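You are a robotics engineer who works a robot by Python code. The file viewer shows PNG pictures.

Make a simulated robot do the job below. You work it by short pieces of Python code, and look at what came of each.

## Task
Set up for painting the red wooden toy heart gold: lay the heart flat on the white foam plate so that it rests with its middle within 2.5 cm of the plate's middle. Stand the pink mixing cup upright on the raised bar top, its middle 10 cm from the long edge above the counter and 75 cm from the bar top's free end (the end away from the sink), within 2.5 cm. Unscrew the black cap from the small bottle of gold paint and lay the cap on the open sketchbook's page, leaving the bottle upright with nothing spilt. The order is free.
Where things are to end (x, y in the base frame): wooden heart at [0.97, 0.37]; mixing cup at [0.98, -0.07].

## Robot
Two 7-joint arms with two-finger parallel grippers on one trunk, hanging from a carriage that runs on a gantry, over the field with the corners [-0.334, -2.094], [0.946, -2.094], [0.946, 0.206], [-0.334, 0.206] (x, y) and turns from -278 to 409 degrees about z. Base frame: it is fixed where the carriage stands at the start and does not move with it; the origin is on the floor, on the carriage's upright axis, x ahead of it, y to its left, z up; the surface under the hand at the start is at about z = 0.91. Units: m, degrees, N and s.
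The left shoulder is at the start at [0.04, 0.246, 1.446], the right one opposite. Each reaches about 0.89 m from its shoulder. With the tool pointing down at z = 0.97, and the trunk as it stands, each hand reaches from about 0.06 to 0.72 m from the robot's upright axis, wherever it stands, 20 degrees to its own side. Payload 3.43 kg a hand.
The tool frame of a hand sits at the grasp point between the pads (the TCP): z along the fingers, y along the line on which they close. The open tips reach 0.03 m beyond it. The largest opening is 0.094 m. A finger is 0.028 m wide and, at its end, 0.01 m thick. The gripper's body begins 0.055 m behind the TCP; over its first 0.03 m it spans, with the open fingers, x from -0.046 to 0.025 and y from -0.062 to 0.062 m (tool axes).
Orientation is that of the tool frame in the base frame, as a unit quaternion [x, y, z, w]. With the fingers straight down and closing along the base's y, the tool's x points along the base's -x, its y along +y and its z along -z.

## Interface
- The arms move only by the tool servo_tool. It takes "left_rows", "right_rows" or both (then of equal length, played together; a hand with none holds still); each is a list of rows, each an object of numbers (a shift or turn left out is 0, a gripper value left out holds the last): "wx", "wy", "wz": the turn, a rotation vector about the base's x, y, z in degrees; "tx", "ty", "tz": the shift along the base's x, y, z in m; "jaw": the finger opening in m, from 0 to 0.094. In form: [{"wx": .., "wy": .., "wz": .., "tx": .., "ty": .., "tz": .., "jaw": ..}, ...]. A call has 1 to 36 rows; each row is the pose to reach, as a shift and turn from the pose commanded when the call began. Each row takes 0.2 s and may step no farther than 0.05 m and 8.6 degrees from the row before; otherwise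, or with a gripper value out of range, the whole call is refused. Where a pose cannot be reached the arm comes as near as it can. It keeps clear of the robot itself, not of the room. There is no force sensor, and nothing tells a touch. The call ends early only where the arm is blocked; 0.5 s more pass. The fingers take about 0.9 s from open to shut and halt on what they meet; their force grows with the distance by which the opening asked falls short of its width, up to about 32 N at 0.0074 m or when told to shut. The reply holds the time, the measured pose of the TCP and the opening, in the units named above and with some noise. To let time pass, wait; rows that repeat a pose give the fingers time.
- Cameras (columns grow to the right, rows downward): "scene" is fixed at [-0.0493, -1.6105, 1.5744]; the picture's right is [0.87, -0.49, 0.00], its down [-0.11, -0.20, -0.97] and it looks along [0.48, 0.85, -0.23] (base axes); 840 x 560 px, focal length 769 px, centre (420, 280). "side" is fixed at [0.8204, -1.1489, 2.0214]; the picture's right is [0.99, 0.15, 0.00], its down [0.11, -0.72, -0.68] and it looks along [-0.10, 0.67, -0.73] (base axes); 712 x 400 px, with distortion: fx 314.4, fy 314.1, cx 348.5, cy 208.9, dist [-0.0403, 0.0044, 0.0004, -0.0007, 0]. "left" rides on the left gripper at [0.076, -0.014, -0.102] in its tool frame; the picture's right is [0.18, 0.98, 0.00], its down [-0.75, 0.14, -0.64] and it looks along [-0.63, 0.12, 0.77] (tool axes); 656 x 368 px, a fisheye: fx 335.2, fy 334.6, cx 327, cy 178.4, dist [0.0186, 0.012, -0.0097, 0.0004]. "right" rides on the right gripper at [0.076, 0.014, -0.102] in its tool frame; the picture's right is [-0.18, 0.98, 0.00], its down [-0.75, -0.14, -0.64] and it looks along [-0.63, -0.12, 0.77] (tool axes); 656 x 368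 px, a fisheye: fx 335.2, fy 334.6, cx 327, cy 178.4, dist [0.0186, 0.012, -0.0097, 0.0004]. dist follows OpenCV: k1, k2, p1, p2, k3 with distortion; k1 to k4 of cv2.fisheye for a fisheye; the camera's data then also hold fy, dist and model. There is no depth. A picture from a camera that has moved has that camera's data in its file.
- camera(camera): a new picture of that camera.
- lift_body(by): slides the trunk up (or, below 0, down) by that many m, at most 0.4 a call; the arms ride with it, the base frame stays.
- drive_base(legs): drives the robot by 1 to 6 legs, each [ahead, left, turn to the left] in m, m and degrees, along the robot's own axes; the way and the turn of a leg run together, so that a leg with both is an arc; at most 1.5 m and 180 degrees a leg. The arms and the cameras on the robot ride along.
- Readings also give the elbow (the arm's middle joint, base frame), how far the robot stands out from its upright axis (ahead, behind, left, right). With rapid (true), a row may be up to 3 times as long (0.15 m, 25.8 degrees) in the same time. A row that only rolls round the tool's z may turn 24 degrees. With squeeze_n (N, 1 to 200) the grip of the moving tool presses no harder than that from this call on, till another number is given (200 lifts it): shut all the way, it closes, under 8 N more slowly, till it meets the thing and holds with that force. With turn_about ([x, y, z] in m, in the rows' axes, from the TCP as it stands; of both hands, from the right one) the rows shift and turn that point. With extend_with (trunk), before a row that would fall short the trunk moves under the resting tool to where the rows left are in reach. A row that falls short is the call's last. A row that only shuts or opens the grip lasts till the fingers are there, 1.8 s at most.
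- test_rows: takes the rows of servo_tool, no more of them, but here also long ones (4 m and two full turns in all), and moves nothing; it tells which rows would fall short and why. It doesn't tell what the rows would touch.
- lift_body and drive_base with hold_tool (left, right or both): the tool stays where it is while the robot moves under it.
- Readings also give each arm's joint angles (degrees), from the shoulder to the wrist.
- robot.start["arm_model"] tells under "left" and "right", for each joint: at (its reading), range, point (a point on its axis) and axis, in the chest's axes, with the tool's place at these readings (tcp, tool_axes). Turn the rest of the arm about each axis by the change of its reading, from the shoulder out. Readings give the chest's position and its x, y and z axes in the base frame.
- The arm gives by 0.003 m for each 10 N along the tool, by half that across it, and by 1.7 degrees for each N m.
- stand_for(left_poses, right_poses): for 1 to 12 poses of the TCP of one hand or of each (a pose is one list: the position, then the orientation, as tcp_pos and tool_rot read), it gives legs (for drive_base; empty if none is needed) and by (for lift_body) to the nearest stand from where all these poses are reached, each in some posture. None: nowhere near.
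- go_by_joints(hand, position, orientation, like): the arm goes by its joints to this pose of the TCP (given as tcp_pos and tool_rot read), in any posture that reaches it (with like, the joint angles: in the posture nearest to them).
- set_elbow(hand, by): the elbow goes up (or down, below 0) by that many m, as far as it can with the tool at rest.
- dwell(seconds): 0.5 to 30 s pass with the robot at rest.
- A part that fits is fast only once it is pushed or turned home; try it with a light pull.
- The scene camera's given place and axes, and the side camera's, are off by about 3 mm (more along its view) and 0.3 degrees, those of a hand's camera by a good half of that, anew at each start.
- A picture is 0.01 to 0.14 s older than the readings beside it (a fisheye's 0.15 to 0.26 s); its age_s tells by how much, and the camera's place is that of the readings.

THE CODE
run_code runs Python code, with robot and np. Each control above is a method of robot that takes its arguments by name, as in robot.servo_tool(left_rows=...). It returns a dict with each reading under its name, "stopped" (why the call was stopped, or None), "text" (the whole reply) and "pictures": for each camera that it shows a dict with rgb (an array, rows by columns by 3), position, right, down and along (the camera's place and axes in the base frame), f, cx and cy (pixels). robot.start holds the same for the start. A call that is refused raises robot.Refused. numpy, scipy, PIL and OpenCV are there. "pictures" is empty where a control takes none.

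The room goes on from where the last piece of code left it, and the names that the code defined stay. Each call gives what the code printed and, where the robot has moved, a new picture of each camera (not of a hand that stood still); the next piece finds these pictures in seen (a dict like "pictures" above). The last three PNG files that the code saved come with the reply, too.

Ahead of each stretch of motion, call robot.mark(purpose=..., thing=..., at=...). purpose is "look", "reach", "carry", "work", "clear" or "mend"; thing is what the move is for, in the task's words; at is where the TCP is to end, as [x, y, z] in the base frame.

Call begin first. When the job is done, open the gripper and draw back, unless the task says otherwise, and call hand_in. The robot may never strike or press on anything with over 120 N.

Request:
begin()

```text
The code runs in /workdir/runs/start0.
time_s: 0.0
left_tcp_pos: [0.5461, 0.2899, 1.4865]
left_tool_rot: [0.0, 1.0, -0.001, 0.003]
left_opening: 0.0944
left_joint angles: [146.0, 17.1, -146.7, 70.7, -83.6, 59.0, 118.9]
left_elbow: [0.2456, 0.3297, 1.7062]
right_tcp_pos: [0.6342, -0.161, 1.3866]
right_tool_rot: [0.0, 1.0, 0.0, 0.0]
right_opening: 0.094
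right_joint angles: [122.7, -0.6, -139.6, 44.1, -83.6, 57.0, 122.7]
right_elbow: [0.3393, -0.2234, 1.6094]
trunk travel left (down, up): [-0.679, 0.102]
robot x, y, heading: [0.0012, -0.003, -0.1]
stands out: [0.686, 0.094, 0.41, 0.315]
chest position: [-0.0009, 0.0007, 1.4462]
chest axes: [[1.0, 0.0, 0.0], [0.0, 1.0, 0.0], [0.0, 0.0, 1.0]]
at 0 s; pictures: scene, right, left, side
```

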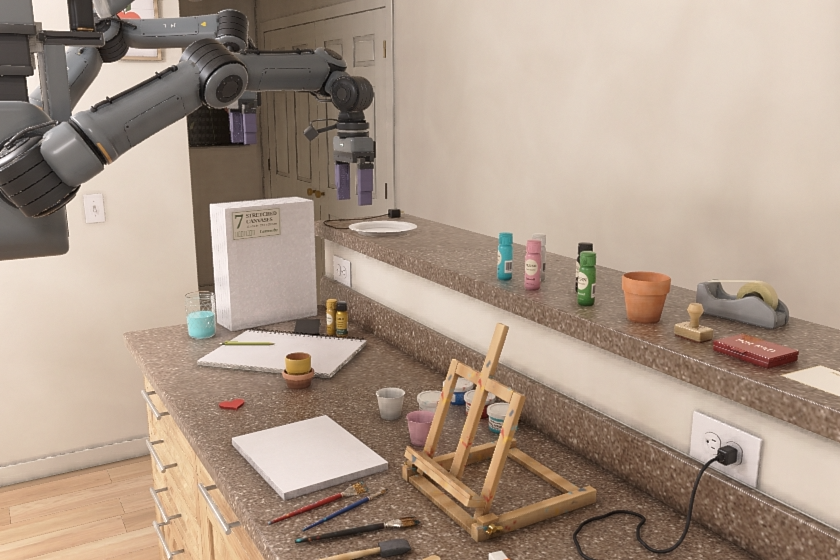

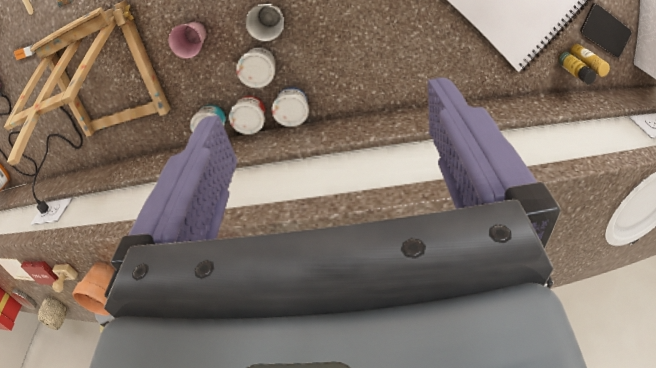

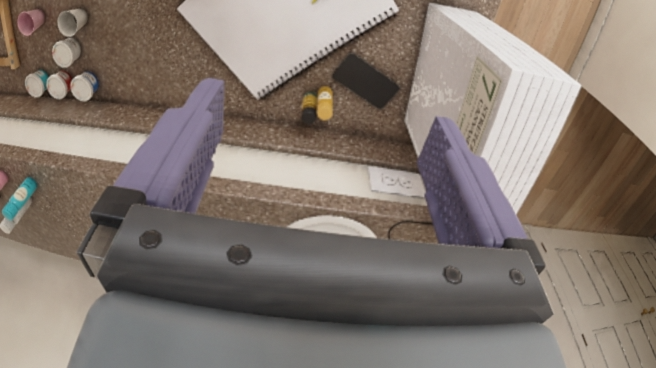

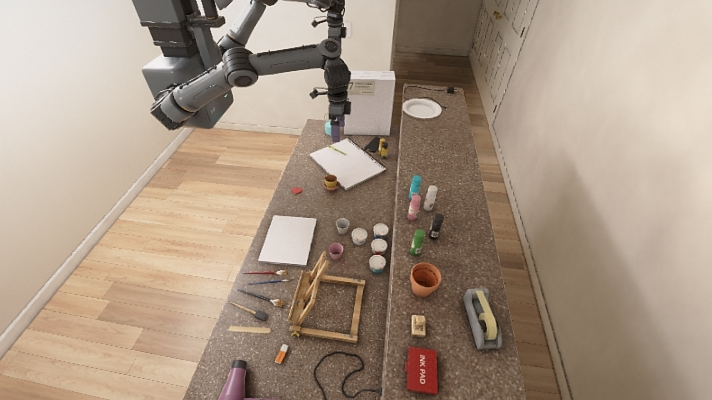

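```python
import numpy as np, cv2
from PIL import Image
print(robot.start.keys())
P=robot.start['pictures']
for k,v in P.items():
    print(k,{a:(b if a!='rgb' else b.shape) for a,b in v.items()})
print(robot.start['arm_model'])
def crop(pic,box,s,name):
    im=Image.fromarray(pic['rgb']).crop(box)
    im=im.resize((im.width*s,im.height*s),Image.BICUBIC); im.save(name)
crop(P['scene'],(180,190,460,430),4,'a.png')
crop(P['side'],(260,60,480,290),5,'b.png')
crop(P['left'],(240,30,440,170),5,'c.png')
```

```text
dict_keys(['stopped', 'text', 'time_s', 'left_tcp_pos', 'left_tool_rot', 'left_opening', 'left_joint angles', 'left_elbow', 'right_tcp_pos', 'right_tool_rot', 'right_opening', 'right_joint angles', 'right_elbow', 'trunk travel left (down, up)', 'robot x, y, heading', 'stands out', 'chest position', 'chest axes', 'pictures', 'arm_model'])
scene {'position': array([-0.0493, -1.6105,  1.5744]), 'right': array([ 0.869 , -0.4948,  0.    ]), 'down': array([-0.1148, -0.2016, -0.9727]), 'along': array([ 0.4813,  0.8453, -0.232 ]), 'f': 769.3, 'cx': 420.0, 'cy': 280.0, 'age_s': 0.102, 'rgb': (560, 840, 3)}
right {'position': array([ 0.5561, -0.1482,  1.488 ]), 'right': array([ 0.1839,  0.9829, -0.    ]), 'down': array([ 0.7537, -0.141 ,  0.642 ]), 'along': array([ 0.631 , -0.1181, -0.7667]), 'f': 335.2, 'cx': 327.0, 'cy': 178.4, 'fy': 334.6, 'dist': array([ 0.0186,  0.012 , -0.0097,  0.0004]), 'model': 'fisheye', 'age_s': 0.21, 'rgb': (368, 656, 3)}
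left {'position': array([0.4695, 0.2755, 1.589 ]), 'right': array([-0.1837,  0.983 , -0.0012]), 'down': array([0.7517, 0.1413, 0.6442]), 'along': array([ 0.6335,  0.1173, -0.7648]), 'f': 335.2, 'cx': 327.0, 'cy': 178.4, 'fy': 334.6, 'dist': array([ 0.0186,  0.012 , -0.0097,  0.0004]), 'model': 'fisheye', 'age_s': 0.189, 'rgb': (368, 656, 3)}
side {'position': array([ 0.8204, -1.1489,  2.0214]), 'right': array([0.989 , 0.1477, 0.    ]), 'down': array([ 0.108 , -0.7229, -0.6824]), 'along': array([-0.1008,  0.6749, -0.7309]), 'f': 314.4, 'cx': 348.5, 'cy': 208.9, 'fy': 314.1, 'dist': array([-0.0403,  0.0044,  0.0004, -0.0007,  0.    ]), 'model': 'radial', 'age_s': 0.097, 'rgb': (400, 712, 3)}
{'left': {'at': [146.03, 17.14, -146.68, 70.67, -83.65, 59.01, 118.93], 'range': [[-66.0, 170.0], [-23.0, 147.0], [-147.0, 147.0], [2.0, 144.0], [-84.0, 84.0], [-115.0, 115.0], [-172.0, 172.0]], 'point': [[0.04, 0.1732, 0.0], [0.04, 0.2462, 0.0], [0.0943, 0.2761, 0.0806], [0.2454, 0.3296, 0.2581], [0.5123, 0.2312, 0.2704], [0.5449, 0.2897, 0.2302], [0.5452, 0.2897, 0.1752]], 'axis': [[0.0, -1.0, 0.0], [-0.8293, 0.0, 0.5588], [-0.5339, -0.2947, -0.7925], [0.318, 0.7985, -0.5112], [-0.2445, -0.4519, -0.8579], [-0.8752, 0.4837, -0.0054], [-0.0053, 0.0015, 1.0]], 'slides': [False, False, False, False, False, False, False], 'tcp': [0.5459, 0.2895, 0.0402], 'tool_axes': [[-1.0, -0.0001, -0.0053], [-0.0001, 1.0, -0.0015], [0.0053, -0.0015, -1.0]]}, 'right': {'at': [122.73, -0.6, -139.55, 44.13, -83.65, 56.99, 122.72], 'range': [[-66.0, 170.0], [-23.0, 147.0], [-147.0, 147.0], [2.0, 144.0], [-84.0, 84.0], [-115.0, 115.0], [-172.0, 172.0]], 'point': [[0.04, -0.1732, 0.0], [0.04, -0.2462, 0.0], [0.1255, -0.2451, 0.055], [0.3377, -0.2223, 0.1631], [0.5977, -0.1067, 0.1723], [0.6332, -0.1619, 0.1297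], [0.6332, -0.1619, 0.0747]], 'axis': [[0.0, -1.0, 0.0], [0.5408, 0.0, -0.8412], [0.8411, 0.0105, 0.5407], [-0.3575, 0.761, 0.5414], [0.2944, -0.4583, 0.8386], [0.8413, 0.5406, 0.0001], [0.0001, 0.0, -1.0]], 'slides': [False, False, False, False, False, False, False], 'tcp': [0.6332, -0.1619, -0.0603], 'tool_axes': [[-1.0, 0.0, -0.0001], [0.0, 1.0, 0.0], [0.0001, 0.0, -1.0]]}}
at 0 s; pictures: a.png, b.png, c.png
```

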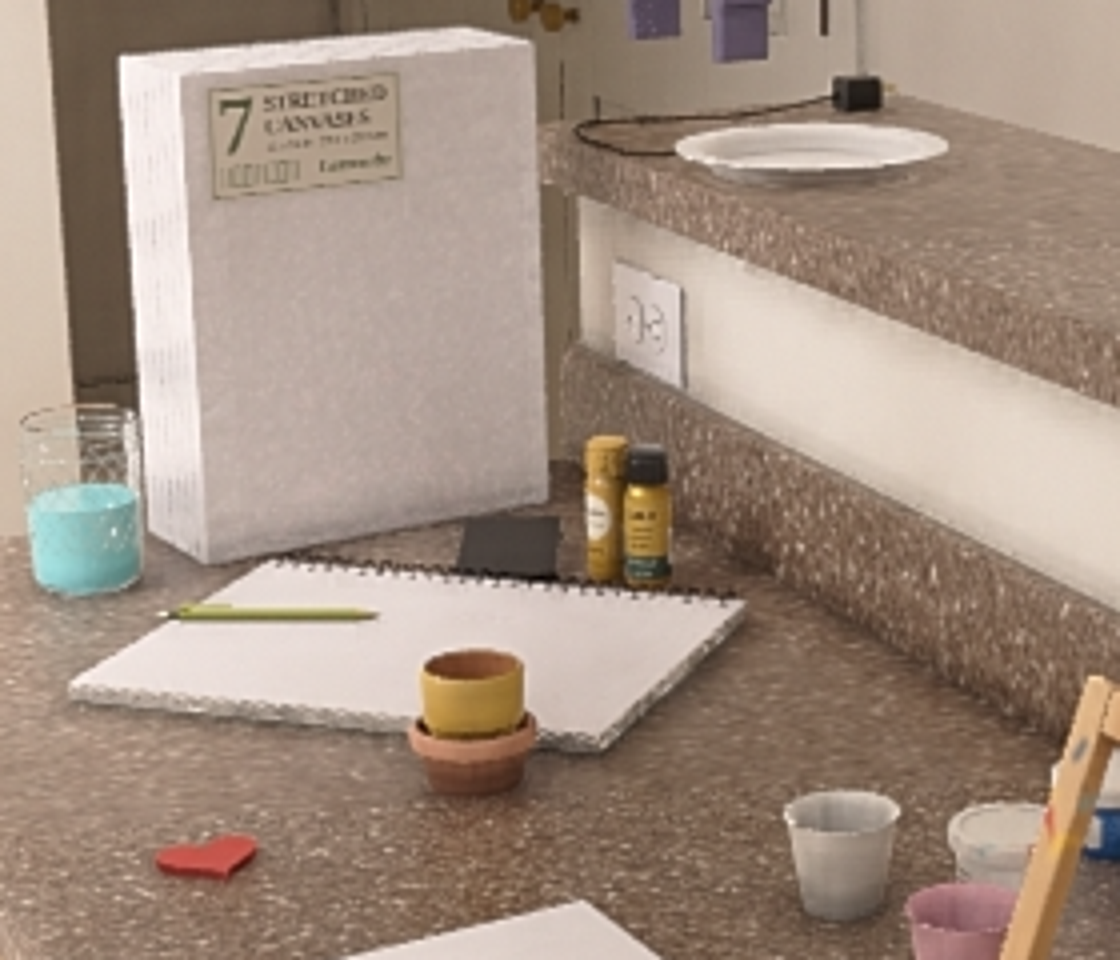

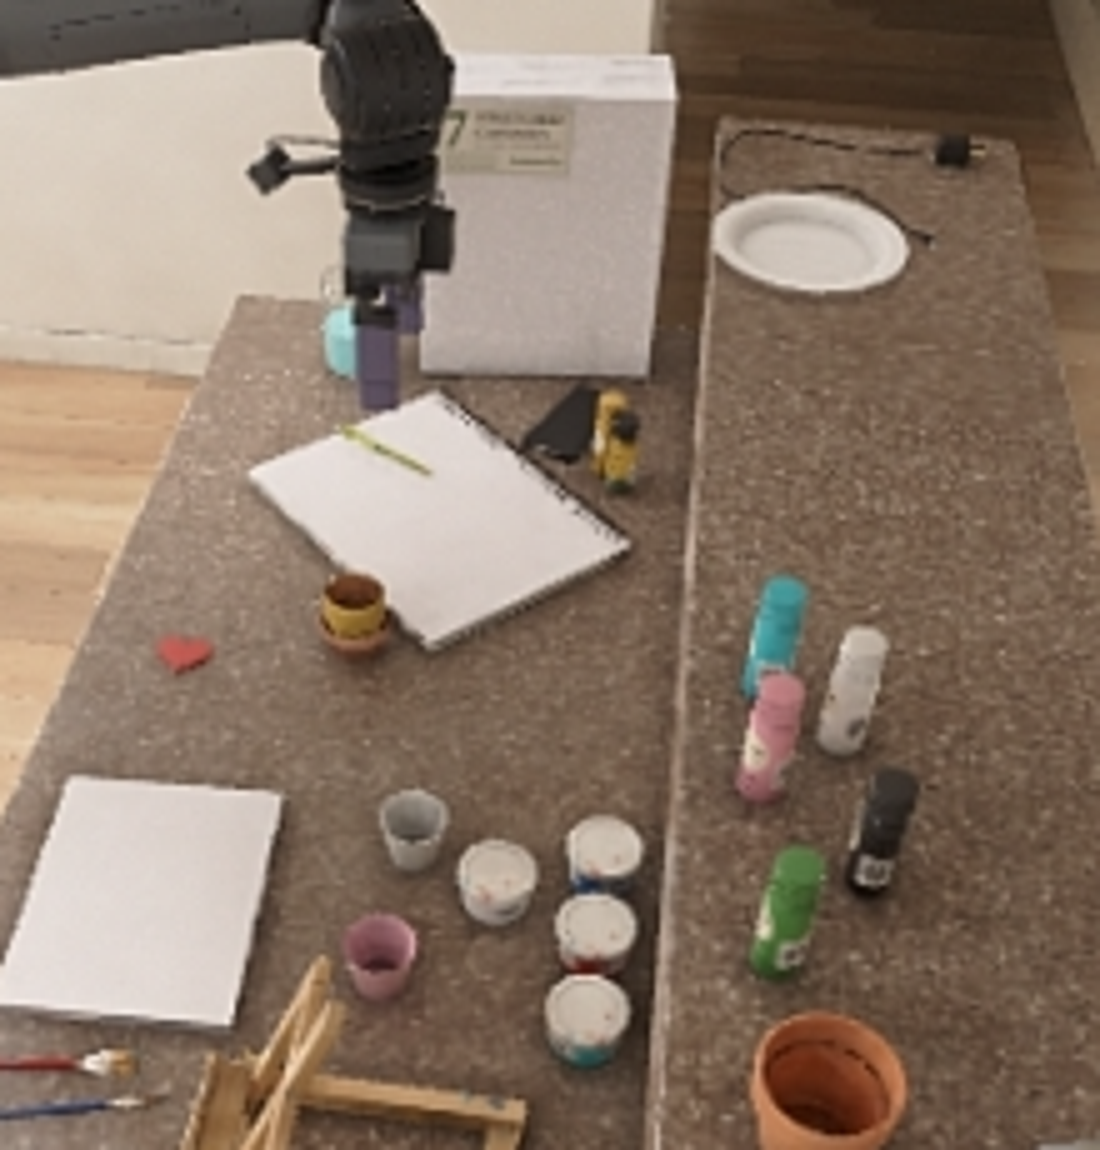

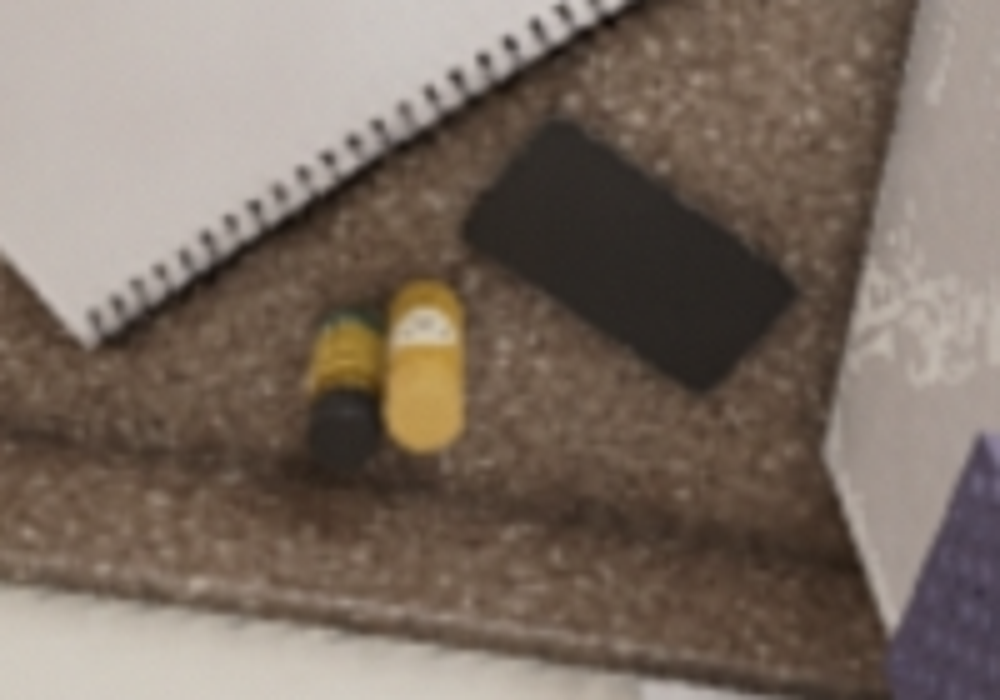

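```python
from scipy.spatial.transform import Rotation as Rot
np.set_printoptions(precision=4,suppress=True)
def Kof(p): return np.array([[p['f'],0,p['cx']],[0,p.get('fy',p['f']),p['cy']],[0,0,1.]])
def Rof(p): return np.stack([p['right'],p['down'],p['along']],1)
def ray(p,u,v):
    pt=np.array([[[u,v]]],float)
    m=p.get('model')
    if m=='fisheye': n=cv2.fisheye.undistortPoints(pt,Kof(p),np.array(p['dist'],float))[0,0]
    elif m=='radial': n=cv2.undistortPoints(pt,Kof(p),np.array(p['dist'],float))[0,0]
    else: n=np.array([(u-p['cx'])/p['f'],(v-p['cy'])/p['f']])
    d=Rof(p)@np.array([n[0],n[1],1.]); return np.array(p['position']),d/np.linalg.norm(d)
def proj(p,X):
    X=np.atleast_2d(np.array(X,float)); c=(X-p['position'])@Rof(p)
    m=p.get('model')
    if m=='fisheye':
        r=np.hypot(c[:,0],c[:,1]); th=np.arctan2(r,c[:,2]); k=p['dist']
        td=th*(1+k[0]*th**2+k[1]*th**4+k[2]*th**6+k[3]*th**8)
        return np.stack([p['cx']+p['f']*td*c[:,0]/np.maximum(r,1e-9),p['cy']+p['fy']*td*c[:,1]/np.maximum(r,1e-9)],1)
    if m=='radial': return cv2.projectPoints(c,np.zeros(3),np.zeros(3),Kof(p),np.array(p['dist'],float))[0][:,0]
    return np.stack([p['cx']+p['f']*c[:,0]/c[:,2],p['cy']+p['f']*c[:,1]/c[:,2]],1)
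def onz(p,u,v,z):
    o,d=ray(p,u,v); return o+d*(z-o[2])/d[2]
def tri(*obs):
    A=np.zeros((3,3));b=np.zeros(3);rs=[]
    for p,u,v in obs:
        o,d=ray(p,u,v);M=np.eye(3)-np.outer(d,d);A+=M;b+=M@o;rs.append((o,M))
    X=np.linalg.solve(A,b); return X,np.array([np.linalg.norm(M@(X-o)) for o,M in rs])
def A_(x,y): return (P['scene'],180+x/4-.5,190+y/4-.5)
def B_(x,y): return (P['side'],260+x/5-.5,60+y/5-.5)
def C_(x,y): return (P['left'],240+x/5-.5,30+y/5-.5)
print('cap top',tri(A_(648,449),B_(626,420),C_(343,436)))
print('yellow top',tri(A_(606,440),B_(613,399),C_(423,415)))
print('book corner',tri(A_(746,601),B_(631,545),C_(90,349)))
print('book c2',tri(A_(600,738),B_(428,645)))
print('book c3',tri(A_(70,684),B_(249,472)))
print('book c4',tri(A_(272,561),B_(438,391)))
print('heart',tri(A_(209,854),B_(184,652)))
print('plate',tri(A_(812,146),B_(811,240)))
print('pink top',tri(A_(962,905),B_(380,940),(P['right'],186,40)))
print('grey top',tri(A_(842,808),B_(414,815),(P['right'],265,22)))
print('pot top',tri(A_(472,665),B_(354,592)))
print('canv',tri(A_(532,43),B_(676,97)),tri(A_(547,500),B_(647,378)),tri(A_(210,562),B_(421,373)))
crop(P['right'],(130,0,330,150),5,'a.png')
crop(P['scene'],(370,300,610,550),4,'b.png')
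crop(P['right'],(500,0,656,150),6,'c.png')
```

```text
cap top (array([0.7968, 0.3007, 1.0133]), array([0.0096, 0.0085, 0.0026]))
yellow top (array([0.7793, 0.3306, 1.0168]), array([0.0105, 0.0087, 0.0037]))
book corner (array([0.8171, 0.1873, 0.9316]), array([0.0098, 0.0082, 0.003 ]))
book c2 (array([0.6273, 0.0085, 0.9238]), array([0.0052, 0.0052]))
book c3 (array([0.3771, 0.2695, 0.9208]), array([0.006, 0.006]))
book c4 (array([0.568 , 0.4616, 0.9214]), array([0.0062, 0.0062]))
heart (array([ 0.3789, -0.0268,  0.9128]), array([0.0054, 0.0054]))
plate (array([0.9723, 0.3958, 1.1964]), array([0.0082, 0.0082]))
pink top (array([ 0.6493, -0.3975,  0.9681]), array([0.0068, 0.0052, 0.0031]))
grey top (array([ 0.6549, -0.2609,  0.9697]), array([0.0074, 0.0056, 0.0032]))
pot top (array([0.5513, 0.0154, 0.9803]), array([0.0057, 0.0057]))
canv (array([0.8178, 0.5588, 1.2647]), array([0.0069, 0.0069])) (array([0.8178, 0.5538, 0.9068]), array([0.0087, 0.0087])) (array([0.5382, 0.5137, 0.9108]), array([0.0068, 0.0068]))
at 0 s; pictures: a.png, b.png, c.png
```

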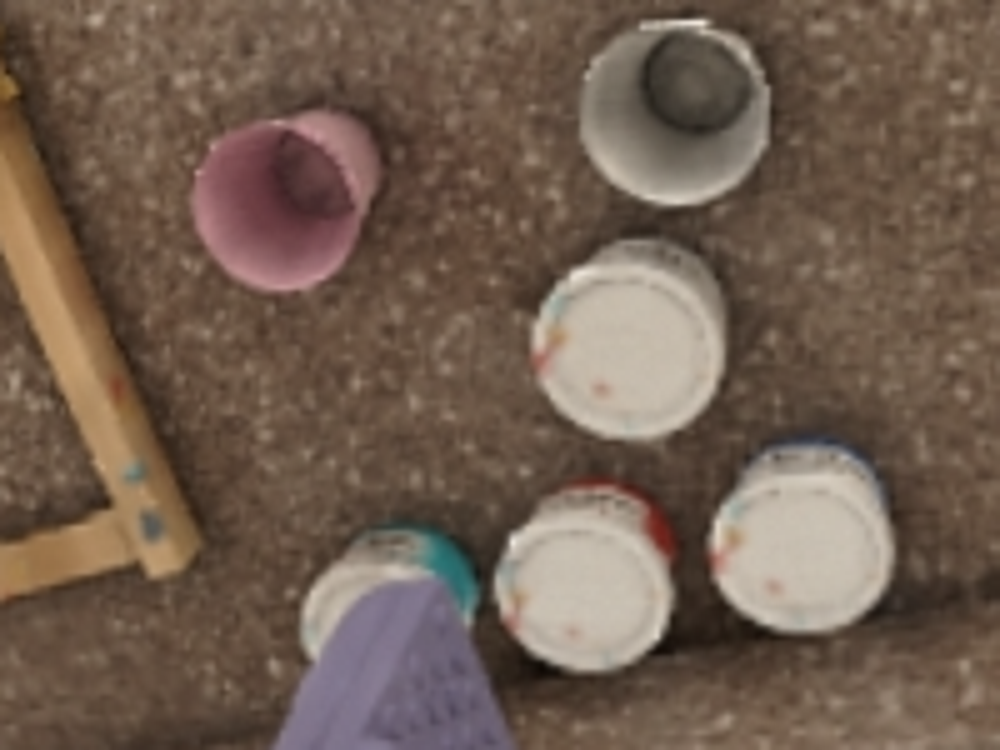

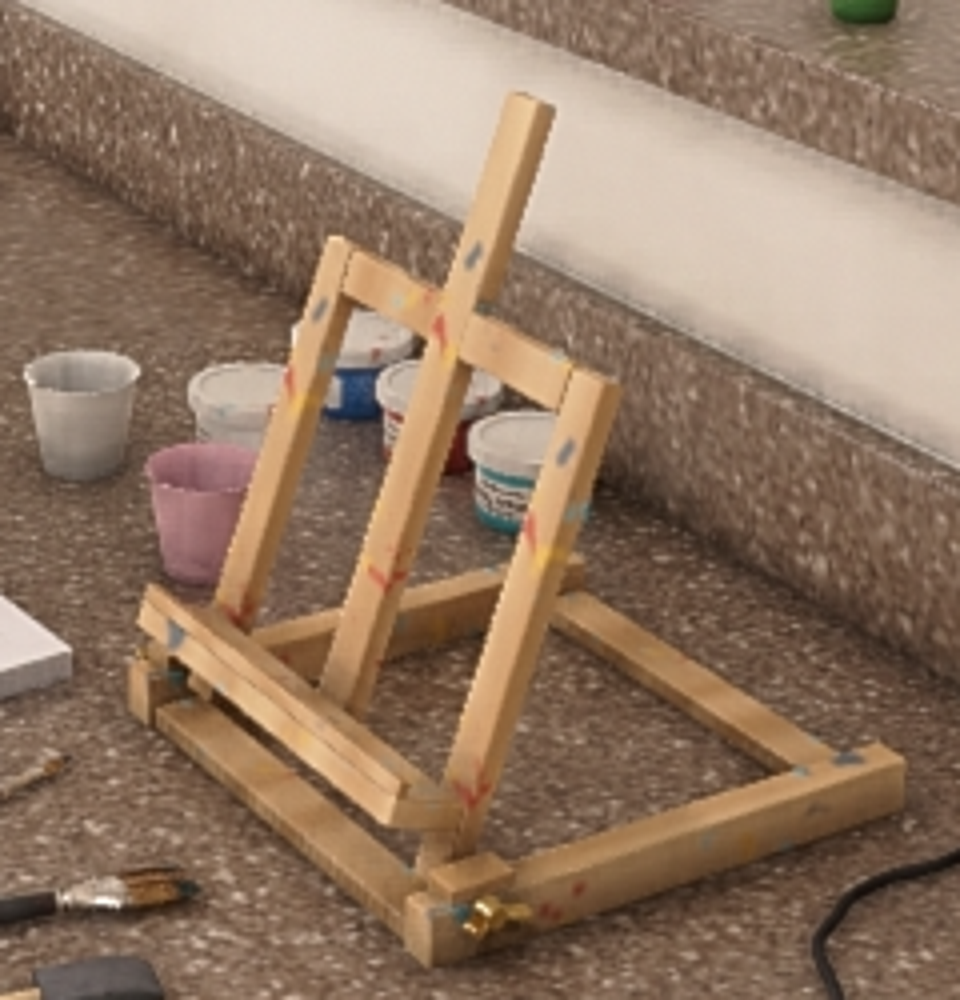

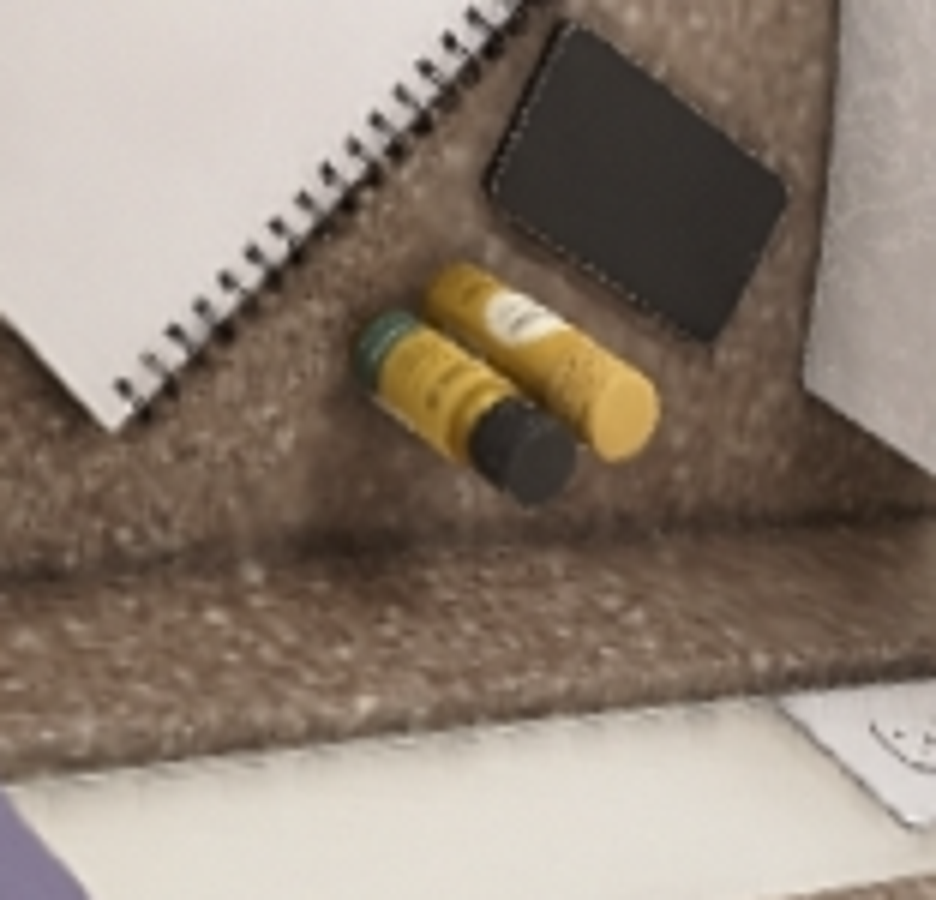

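```python
from scipy.optimize import least_squares
def cr(k,x0,y0,s): return lambda x,y:(k,x0+x/s-.5,y0+y/s-.5)
a=cr('scene',180,190,4); b=cr('side',260,60,5); c=cr('left',240,30,5); d=cr('right',130,0,5); e=cr('scene',370,300,4); f=cr('right',500,0,6)
OBS={
'cap':[a(648,449),b(626,420),c(343,436),f(538,468)],
'yel':[a(606,440),b(613,399),c(423,415),f(623,422)],
'bk1':[a(746,601),b(631,545),c(90,349),f(113,433)],
'bk2':[a(600,738),b(428,645)],
'bk3':[a(70,684),b(249,472)],
'bk4':[a(272,561),b(438,391)],
'heart':[a(209,854),b(184,652)],
'plate':[a(812,146),b(811,240)],
'pink':[e(207,461),b(380,940),d(279,204)],
'grey':[a(842,808),b(414,815),d(675,113)],
'white':[e(247,388),b(498,868),d(629,349)],
'blue':[b(604,845),d(803,551)],
'red':[e(440,382),b(596,923),d(585,587)],
'pot':[a(472,665),b(354,592)],
'cv1':[a(532,43),b(676,97)],
'cv2':[a(547,500),b(647,378),c(826,447),f(806,385)],
'cv3':[a(210,562),b(421,373)],
'easeltop':[e(529,100),b(321,963)],
}
def adj(p,v):
    q=dict(p); R=Rot.from_rotvec(v[3:6]).as_matrix()
    q['position']=p['position']+v[:3]
    for k in('right','down','along'): q[k]=R@p[k]
    return q
names=list(OBS); cams=['scene','side','left','right']
X0=np.array([tri(*[(P[k],u,v) for k,u,v in OBS[n]])[0] for n in names])
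def res(x):
    Q={k:adj(P[k],x[6*i:6*i+6]) for i,k in enumerate(cams)}; X=x[24:].reshape(-1,3); r=[]
    for n,Xi in zip(names,X):
        for k,u,v in OBS[n]: r+=list((proj(Q[k],Xi)[0]-[u,v])/0.5)
    for i,k in enumerate(cams):
        s=1 if i<2 else .55
        r+=list(x[6*i:6*i+3]/(.003*s))+list(x[6*i+3:6*i+6]/np.radians(.3*s))
    return np.array(r)
s=least_squares(res,np.r_[np.zeros(24),X0.ravel()],loss='soft_l1',f_scale=2)
Q={k:adj(P[k],s.x[6*i:6*i+6]) for i,k in enumerate(cams)}
for i,k in enumerate(cams): print(k,s.x[6*i:6*i+3],np.degrees(s.x[6*i+3:6*i+6]))
for n,Xi in zip(names,s.x[24:].reshape(-1,3)): print(n,Xi,[np.round(proj(Q[k],Xi)[0]-[u,v],1).tolist() for k,u,v in OBS[n]])
CAL={k:s.x[6*i:6*i+6] for i,k in enumerate(cams)}
crop(P['scene'],(300,190,660,330),3,'a.png')
crop(P['scene'],(315,290,365,345),16,'b.png')
crop(P['side'],(280,175,312,205),24,'c.png')
```

```text
scene [-0.0009  0.0015  0.    ] [-0.3581 -0.0526 -0.4416]
side [ 0.0013 -0.0033 -0.0022] [-0.1461 -0.0195  0.1457]
left [ 0.     -0.0004  0.0002] [-0.0026 -0.001  -0.0752]
right [-0.0001  0.0008  0.0004] [-0.0656 -0.0446  0.3042]
cap [0.8032 0.2975 1.0035] [[-0.1, 0.4], [0.1, -0.3], [-0.2, 0.1], [0.2, -0.0]]
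yel [0.7861 0.3273 1.0067] [[0.5, -0.1], [0.1, 0.0], [0.0, 0.1], [0.1, -0.4]]
bk1 [0.8224 0.1824 0.9226] [[0.2, 0.1], [-0.1, -0.2], [0.0, -0.3], [0.1, 0.2]]
bk2 [ 0.6309 -0.0092  0.9228] [[-0.0, -0.0], [0.1, 0.1]]
bk3 [0.3831 0.2465 0.9207] [[-0.0, -0.0], [0.0, 0.0]]
bk4 [0.5731 0.4349 0.9208] [[-0.1, -0.1], [0.2, 0.3]]
heart [ 0.3838 -0.0443  0.9127] [[0.1, 0.1], [-0.1, -0.2]]
plate [0.9728 0.3718 1.1939] [[0.1, 0.1], [-0.1, -0.1]]
pink [ 0.6536 -0.4041  0.9635] [[-0.1, 0.1], [-0.1, -0.3], [-0.0, 0.1]]
grey [ 0.6586 -0.2657  0.9626] [[0.2, 0.1], [-0.2, -0.3], [0.0, -0.0]]
white [ 0.7376 -0.3052  0.9501] [[0.8, -0.2], [-0.4, -0.0], [0.1, -0.4]]
blue [ 0.8281 -0.2654  0.9497] [[-0.0, 0.0], [0.0, 0.0]]
red [ 0.8275 -0.35    0.9498] [[-0.4, 0.4], [-0.2, -0.3], [-0.0, 0.6]]
pot [ 0.5551 -0.0021  0.9794] [[0.0, 0.0], [-0.1, -0.1]]
cv1 [0.82   0.5305 1.261 ] [[-0.1, -0.1], [0.1, 0.2]]
cv2 [0.8197 0.5266 0.907 ] [[-0.1, -0.1], [-0.1, -0.2], [0.1, 0.2], [-0.3, -0.1]]
cv3 [0.5434 0.4859 0.9106] [[-0.1, -0.1], [0.1, 0.2]]
easeltop [ 0.6688 -0.6355  1.2076] [[-0.6, -0.4], [0.7, 9.6]]
at 0 s; pictures: a.png, b.png, c.png
```

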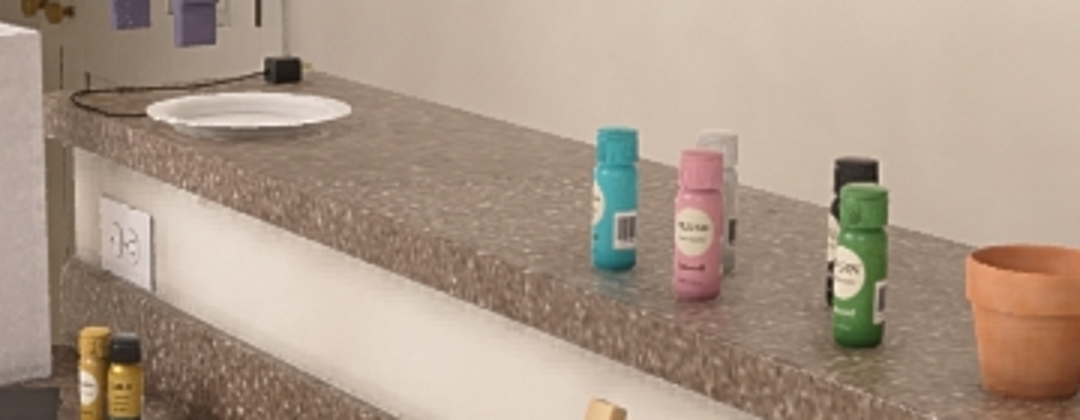

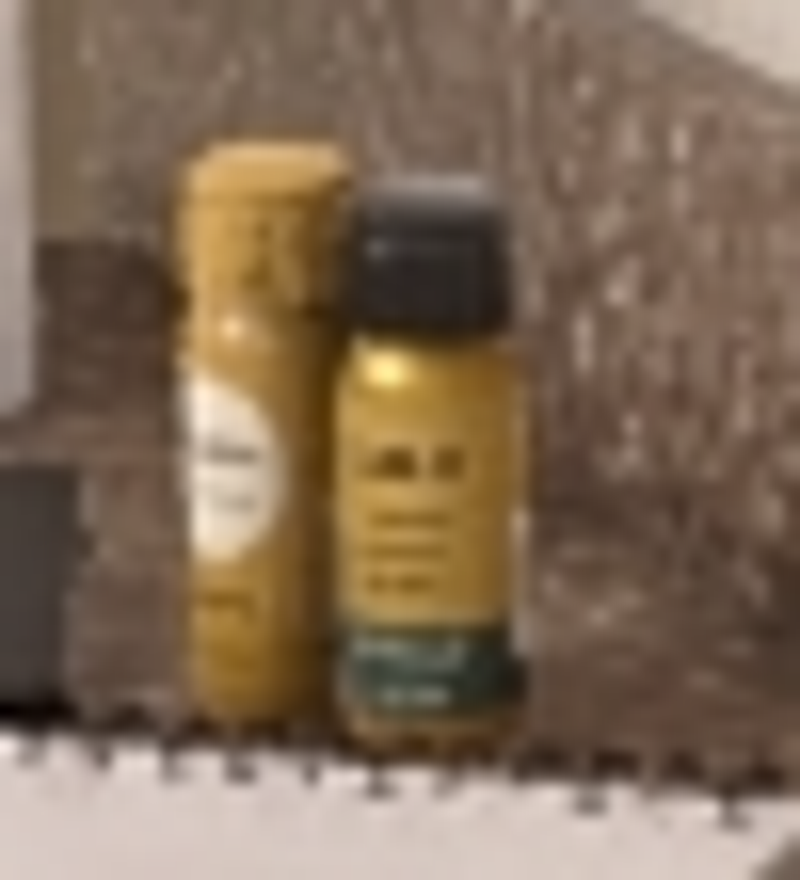

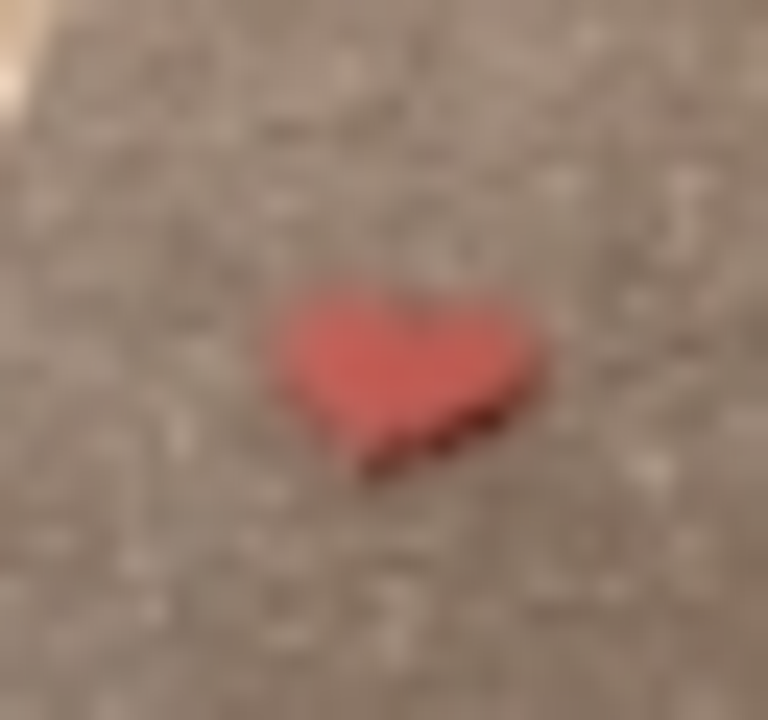

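```python
del OBS['easeltop']; names=list(OBS)
X0=np.array([tri(*[(P[k],u,v) for k,u,v in OBS[n]])[0] for n in names])
s=least_squares(res,np.r_[np.zeros(24),X0.ravel()],loss='soft_l1',f_scale=2)
Q={k:adj(P[k],s.x[6*i:6*i+6]) for i,k in enumerate(cams)}
CAL={k:s.x[6*i:6*i+6] for i,k in enumerate(cams)}
for i,k in enumerate(cams): print(k,s.x[6*i:6*i+3],np.degrees(s.x[6*i+3:6*i+6]))
PT=dict(zip(names,s.x[24:].reshape(-1,3)))
for n in names: print(n,PT[n])
def T(*obs): return tri(*[(Q[k],u,v) for k,u,v in obs])
g=cr('scene',300,190,3)
print('teal top',T(g(618,131),b(784,590)))
print('pink b top',T(g(703,155),b(782,689)))
print('white b top',T(g(717,135),b(864,640)))
print('green top',T(g(863,188),b(798,863)))
print('teal base',T(g(613,264),b(765,685)),'pink base',T(g(697,292),b(761,785)),'green',T(g(857,339),b(776,962)))
def ortho(p,z,x0,x1,y0,y1,res_=0.001,name='a.png',grid=0.05,marks=()):
    # picture: up=+x, left=+y
    xs=np.arange(x1,x0,-res_); ys=np.arange(y1,y0,-res_)
    XX,YY=np.meshgrid(xs,ys,indexing='ij')
    uv=proj(p,np.stack([XX.ravel(),YY.ravel(),np.full(XX.size,z)],1)).reshape(*XX.shape,2).astype(np.float32)
    im=cv2.remap(np.ascontiguousarray(p['rgb']),uv[...,0],uv[...,1],cv2.INTER_CUBIC).copy()
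    ov=im.copy()
    for x in np.arange(np.ceil(x0/grid)*grid,x1,grid):
        r=int(round((x1-x)/res_)); cv2.line(ov,(0,r),(im.shape[1],r),(0,255,255),1); cv2.putText(im,'%.3f'%x,(0,r-2),0,.4,(255,255,0),1);cv2.putText(ov,'%.3f'%x,(0,r-2),0,.4,(255,255,0),1)
    for y in np.arange(np.ceil(y0/grid)*grid,y1,grid):
        cc=int(round((y1-y)/res_)); cv2.line(ov,(cc,0),(cc,im.shape[0]),(0,255,255),1); cv2.putText(im,'%.3f'%y,(cc+2,12),0,.4,(255,255,0),1);cv2.putText(ov,'%.3f'%y,(cc+2,12),0,.4,(255,255,0),1)
    im=cv2.addWeighted(im,.7,ov,.3,0)
    for m in marks:
        cv2.circle(im,(int(round((y1-m[1])/res_)),int(round((x1-m[0])/res_))),int(round(m[2]/res_)) if len(m)>2 else 2,(0,255,0),1)
    if name: Image.fromarray(im).save(name)
    return im
ortho(Q['side'],1.175,0.8,1.35,-0.5,0.8,0.001,'a.png',0.1)
ortho(Q['side'],0.912,0.25,0.95,-0.7,0.7,0.0012,'b.png',0.1)
ortho(Q['scene'],0.914,0.33,0.44,-0.1,0.01,0.0002,'c.png',0.01)
```

```text
scene [ 0.0005  0.0001 -0.0008] [-0.2332  0.1527 -0.4674]
side [-0.0003 -0.0016 -0.0007] [-0.2209  0.0438  0.0222]
left [ 0.0001 -0.0004  0.0002] [ 0.0005 -0.0118 -0.0884]
right [-0.0002  0.0009  0.0003] [-0.0395 -0.0278  0.2488]
cap [0.8035 0.2974 1.0035]
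yel [0.7863 0.3272 1.0068]
bk1 [0.8225 0.1824 0.9225]
bk2 [ 0.6309 -0.009   0.9229]
bk3 [0.3833 0.247  0.922 ]
bk4 [0.5733 0.4349 0.9219]
heart [ 0.3837 -0.0438  0.9135]
plate [0.9736 0.3705 1.1938]
pink [ 0.6532 -0.4041  0.9629]
grey [ 0.6583 -0.2656  0.9621]
white [ 0.7373 -0.3052  0.9493]
blue [ 0.8273 -0.2652  0.9503]
red [ 0.8272 -0.3501  0.9488]
pot [ 0.5553 -0.002   0.9797]
cv1 [0.821  0.5285 1.2618]
cv2 [0.8199 0.5264 0.9074]
cv3 [0.5437 0.4859 0.9118]
teal top (array([ 0.9334, -0.2848,  1.2785]), array([0.0005, 0.0005]))
pink b top (array([ 0.9324, -0.3842,  1.2773]), array([0.0003, 0.0003]))
white b top (array([ 0.9887, -0.3283,  1.2775]), array([0.0008, 0.0008]))
green top (array([ 0.9419, -0.5342,  1.2796]), array([0.0003, 0.0003]))
teal base (array([ 0.9346, -0.281 ,  1.1792]), array([0.0007, 0.0007])) pink base (array([ 0.9323, -0.3837,  1.1803]), array([0.0001, 0.0001])) green (array([ 0.9433, -0.5357,  1.1804]), array([0.0013, 0.0013]))
at 0 s; pictures: a.png, b.png, c.png
```

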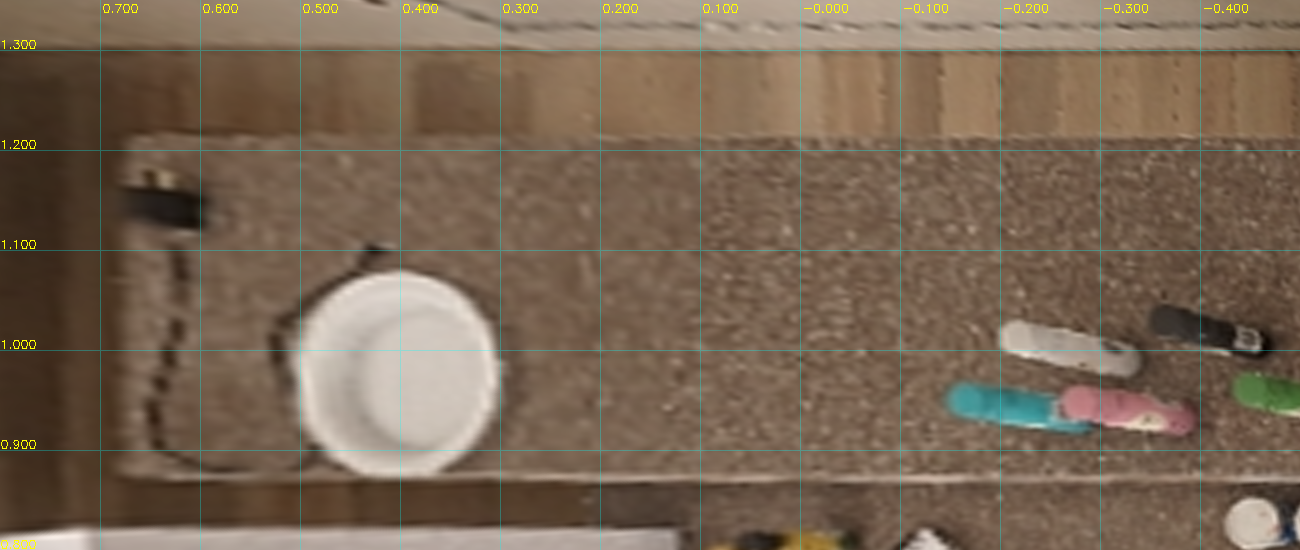

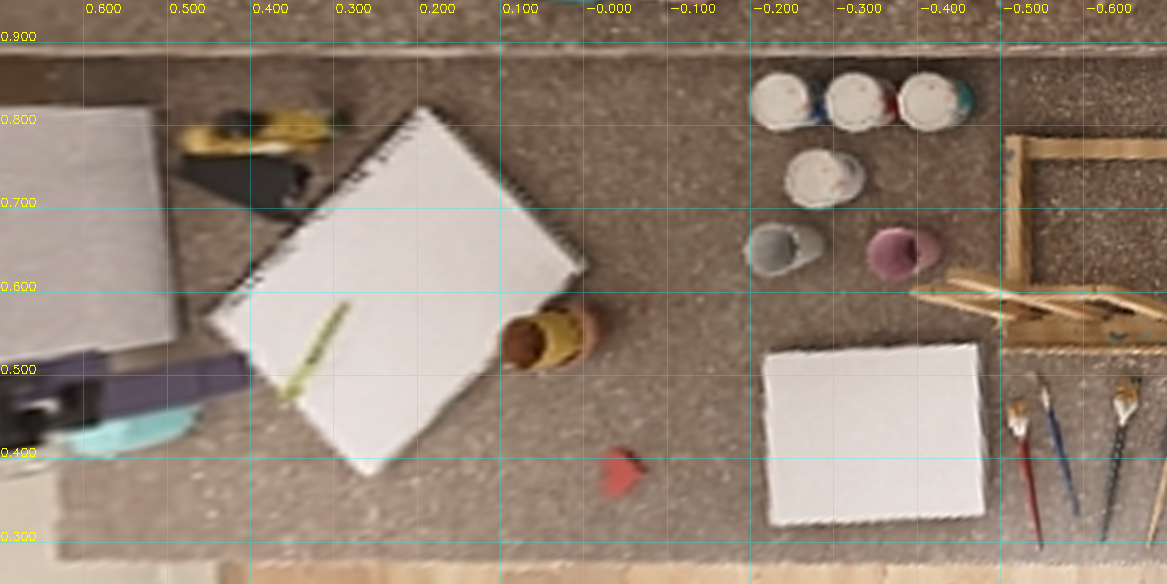

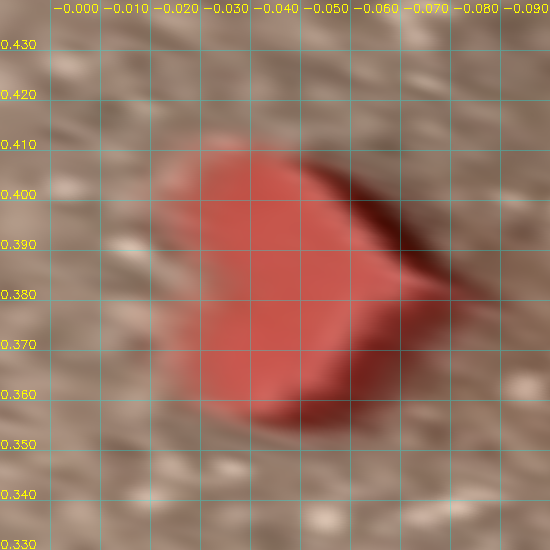

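```python
AM=robot.start['arm_model']
def fk(h,q,full=False):
    m=AM[h]; R=np.eye(3); t=np.zeros(3); pts=[]
    for i in range(7):
        p=np.array(m['point'][i]); ax=np.array(m['axis'][i]); ax=ax/np.linalg.norm(ax)
        pts.append(R@p+t)
        Ri=Rot.from_rotvec(ax*np.radians(q[i]-m['at'][i])).as_matrix()
        t=R@(p-Ri@p)+t; R=R@Ri
    pos=R@np.array(m['tcp'])+t; Rt=R@np.array(m['tool_axes']).T
    return (pos,Rt,np.array(pts)) if full else (pos,Rt)
def chest(st): # st = x,y,heading,z
    return np.array([st[0],st[1],st[3]]),Rot.from_euler('z',st[2],degrees=True).as_matrix()
def ik(h,pos,Rt,st,q0=None,n=12,seed=0):
    c0,Rc=chest(st); pl=Rc.T@(np.array(pos)-c0); Rl=Rc.T@Rt
    rg=np.array(AM[h]['range']); rng=np.random.default_rng(seed); out=[]
    for k in range(n if q0 is None else 1):
        qi=np.clip(q0,rg[:,0]+.6,rg[:,1]-.6) if q0 is not None else rg[:,0]+(rg[:,1]-rg[:,0])*(.05+.9*rng.random(7))
        def r(q):
            p,R=fk(h,q); return np.r_[(p-pl)*1000,np.degrees(Rot.from_matrix(R@Rl.T).as_rotvec())*3,(q-qi)*0.003]
        s=least_squares(r,qi,bounds=(rg[:,0]+.5,rg[:,1]-.5),max_nfev=60)
        er=np.linalg.norm(s.fun[:6])
        if er<2 or q0 is not None: out.append((s.x,er,c0+fk(h,s.x,True)[2]@Rc.T))
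    return out
R0=np.diag([-1.,1,-1])
def Rz(a): return Rot.from_euler('z',a,degrees=True).as_matrix()
def Rdown(yaw): return Rz(yaw)@R0
def Rside(psi,th,camup=True):
    z=np.array([np.cos(np.radians(th)),0,-np.sin(np.radians(th))]); y=np.array([0,-1.,0]) if camup else np.array([0,1.,0])
    return Rz(psi)@np.stack([np.cross(y,z),y,z],1)
def show(h,pos,R,st,n=10):
    o=ik(h,pos,R,st,n=n); print(h,pos,st,len(o))
    for q,er,pts in sorted(o,key=lambda t:t[0][2]): print('   ',np.round(q),'elbow',np.round(pts[3],2))
st=(0.12,-0.08,0,1.446)
show('left',[0.384,-0.04,0.941],Rdown(-90),st)
show('right',[0.653,-0.404,0.96],Rdown(0),st)
st=(0.36,0.15,0,1.446)
show('left',[0.973,0.37,1.215],Rdown(-90),st)
show('right',[0.977,-0.07,1.23],Rdown(0),st)
show('right',[0.8035,0.2974,1.017],Rdown(-60),st)
show('left',[0.80,0.265,0.96],Rside(0,15),st)
crop(P['scene'],(290,60,390,215),7,'a.png')
crop(P['side'],(300,0,360,150),8,'b.png')
```

```text
left [0.384, -0.04, 0.941] (0.12, -0.08, 0, 1.446) 1
    [ 51.  18. -95. 106. -83. -40.  87.] elbow [0.42 0.24 1.24]
right [0.653, -0.404, 0.96] (0.12, -0.08, 0, 1.446) 4
    [  90.   32. -138.   75.  -43.   11.  137.] elbow [ 0.46 -0.49  1.42]
    [ 21.   2.  18.  76. -37. -98.  19.] elbow [ 0.31 -0.35  1.14]
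    [  52.  -21.   59.   61.   83.  -38. -119.] elbow [ 0.43 -0.23  1.26]
    [  90.  -14.  138.   75.   43.   11. -155.] elbow [ 0.49 -0.26  1.42]
left [0.973, 0.37, 1.215] (0.36, 0.15, 0, 1.446) 1
    [ 102.   23. -107.   63.  -83.   15.   39.] elbow [0.72 0.5  1.5 ]
right [0.977, -0.07, 1.23] (0.36, 0.15, 0, 1.446) 2
    [ 118.   16. -140.   72.  -58.   38.  145.] elbow [ 0.7  -0.17  1.58]
    [ 121.  -19.  146.   73.   53.   40. -142.] elbow [ 0.69 -0.    1.59]
right [0.8035, 0.2974, 1.017] (0.36, 0.15, 0, 1.446) 4
    [  86.  -22. -122.   57.  -61.   13. -126.] elbow [0.7  0.06 1.41]
    [  74.  -19. -100.   50.  -77.   -9. -141.] elbow [0.7  0.04 1.35]
    [  73.  -19.  -99.   49.  -77.  -10. -141.] elbow [0.7  0.04 1.35]
    [  26.  -22.  -48.   66.   33. -101.   79.] elbow [0.55 0.05 1.18]
left [0.8, 0.265, 0.96] (0.36, 0.15, 0, 1.446) 8
    [  71.    5. -146.   95.  -44.  -99.   11.] elbow [0.71 0.41 1.31]
    [  22.   27.  -97.   89.   77.  -32. -147.] elbow [0.52 0.52 1.15]
    [  12.   26.  -81.   91.   69.  -24. -152.] elbow [0.47 0.52 1.14]
    [   5.   25.  -71.   92.   63.  -19. -156.] elbow [0.44 0.51 1.13]
    [ -11.   16.  -47.   95.   46.   -8. -168.] elbow [0.36 0.47 1.12]
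    [ -14.   12.  -41.   96.   41.   -5. -171.] elbow [0.34 0.45 1.11]
    [ -14.   12.  -41.   96.   41.   -5. -171.] elbow [0.34 0.45 1.11]
    [-26. -14. -10.  98.   7.   3. 165.] elbow [0.28 0.31 1.14]
at 0 s; pictures: a.png, b.png
```

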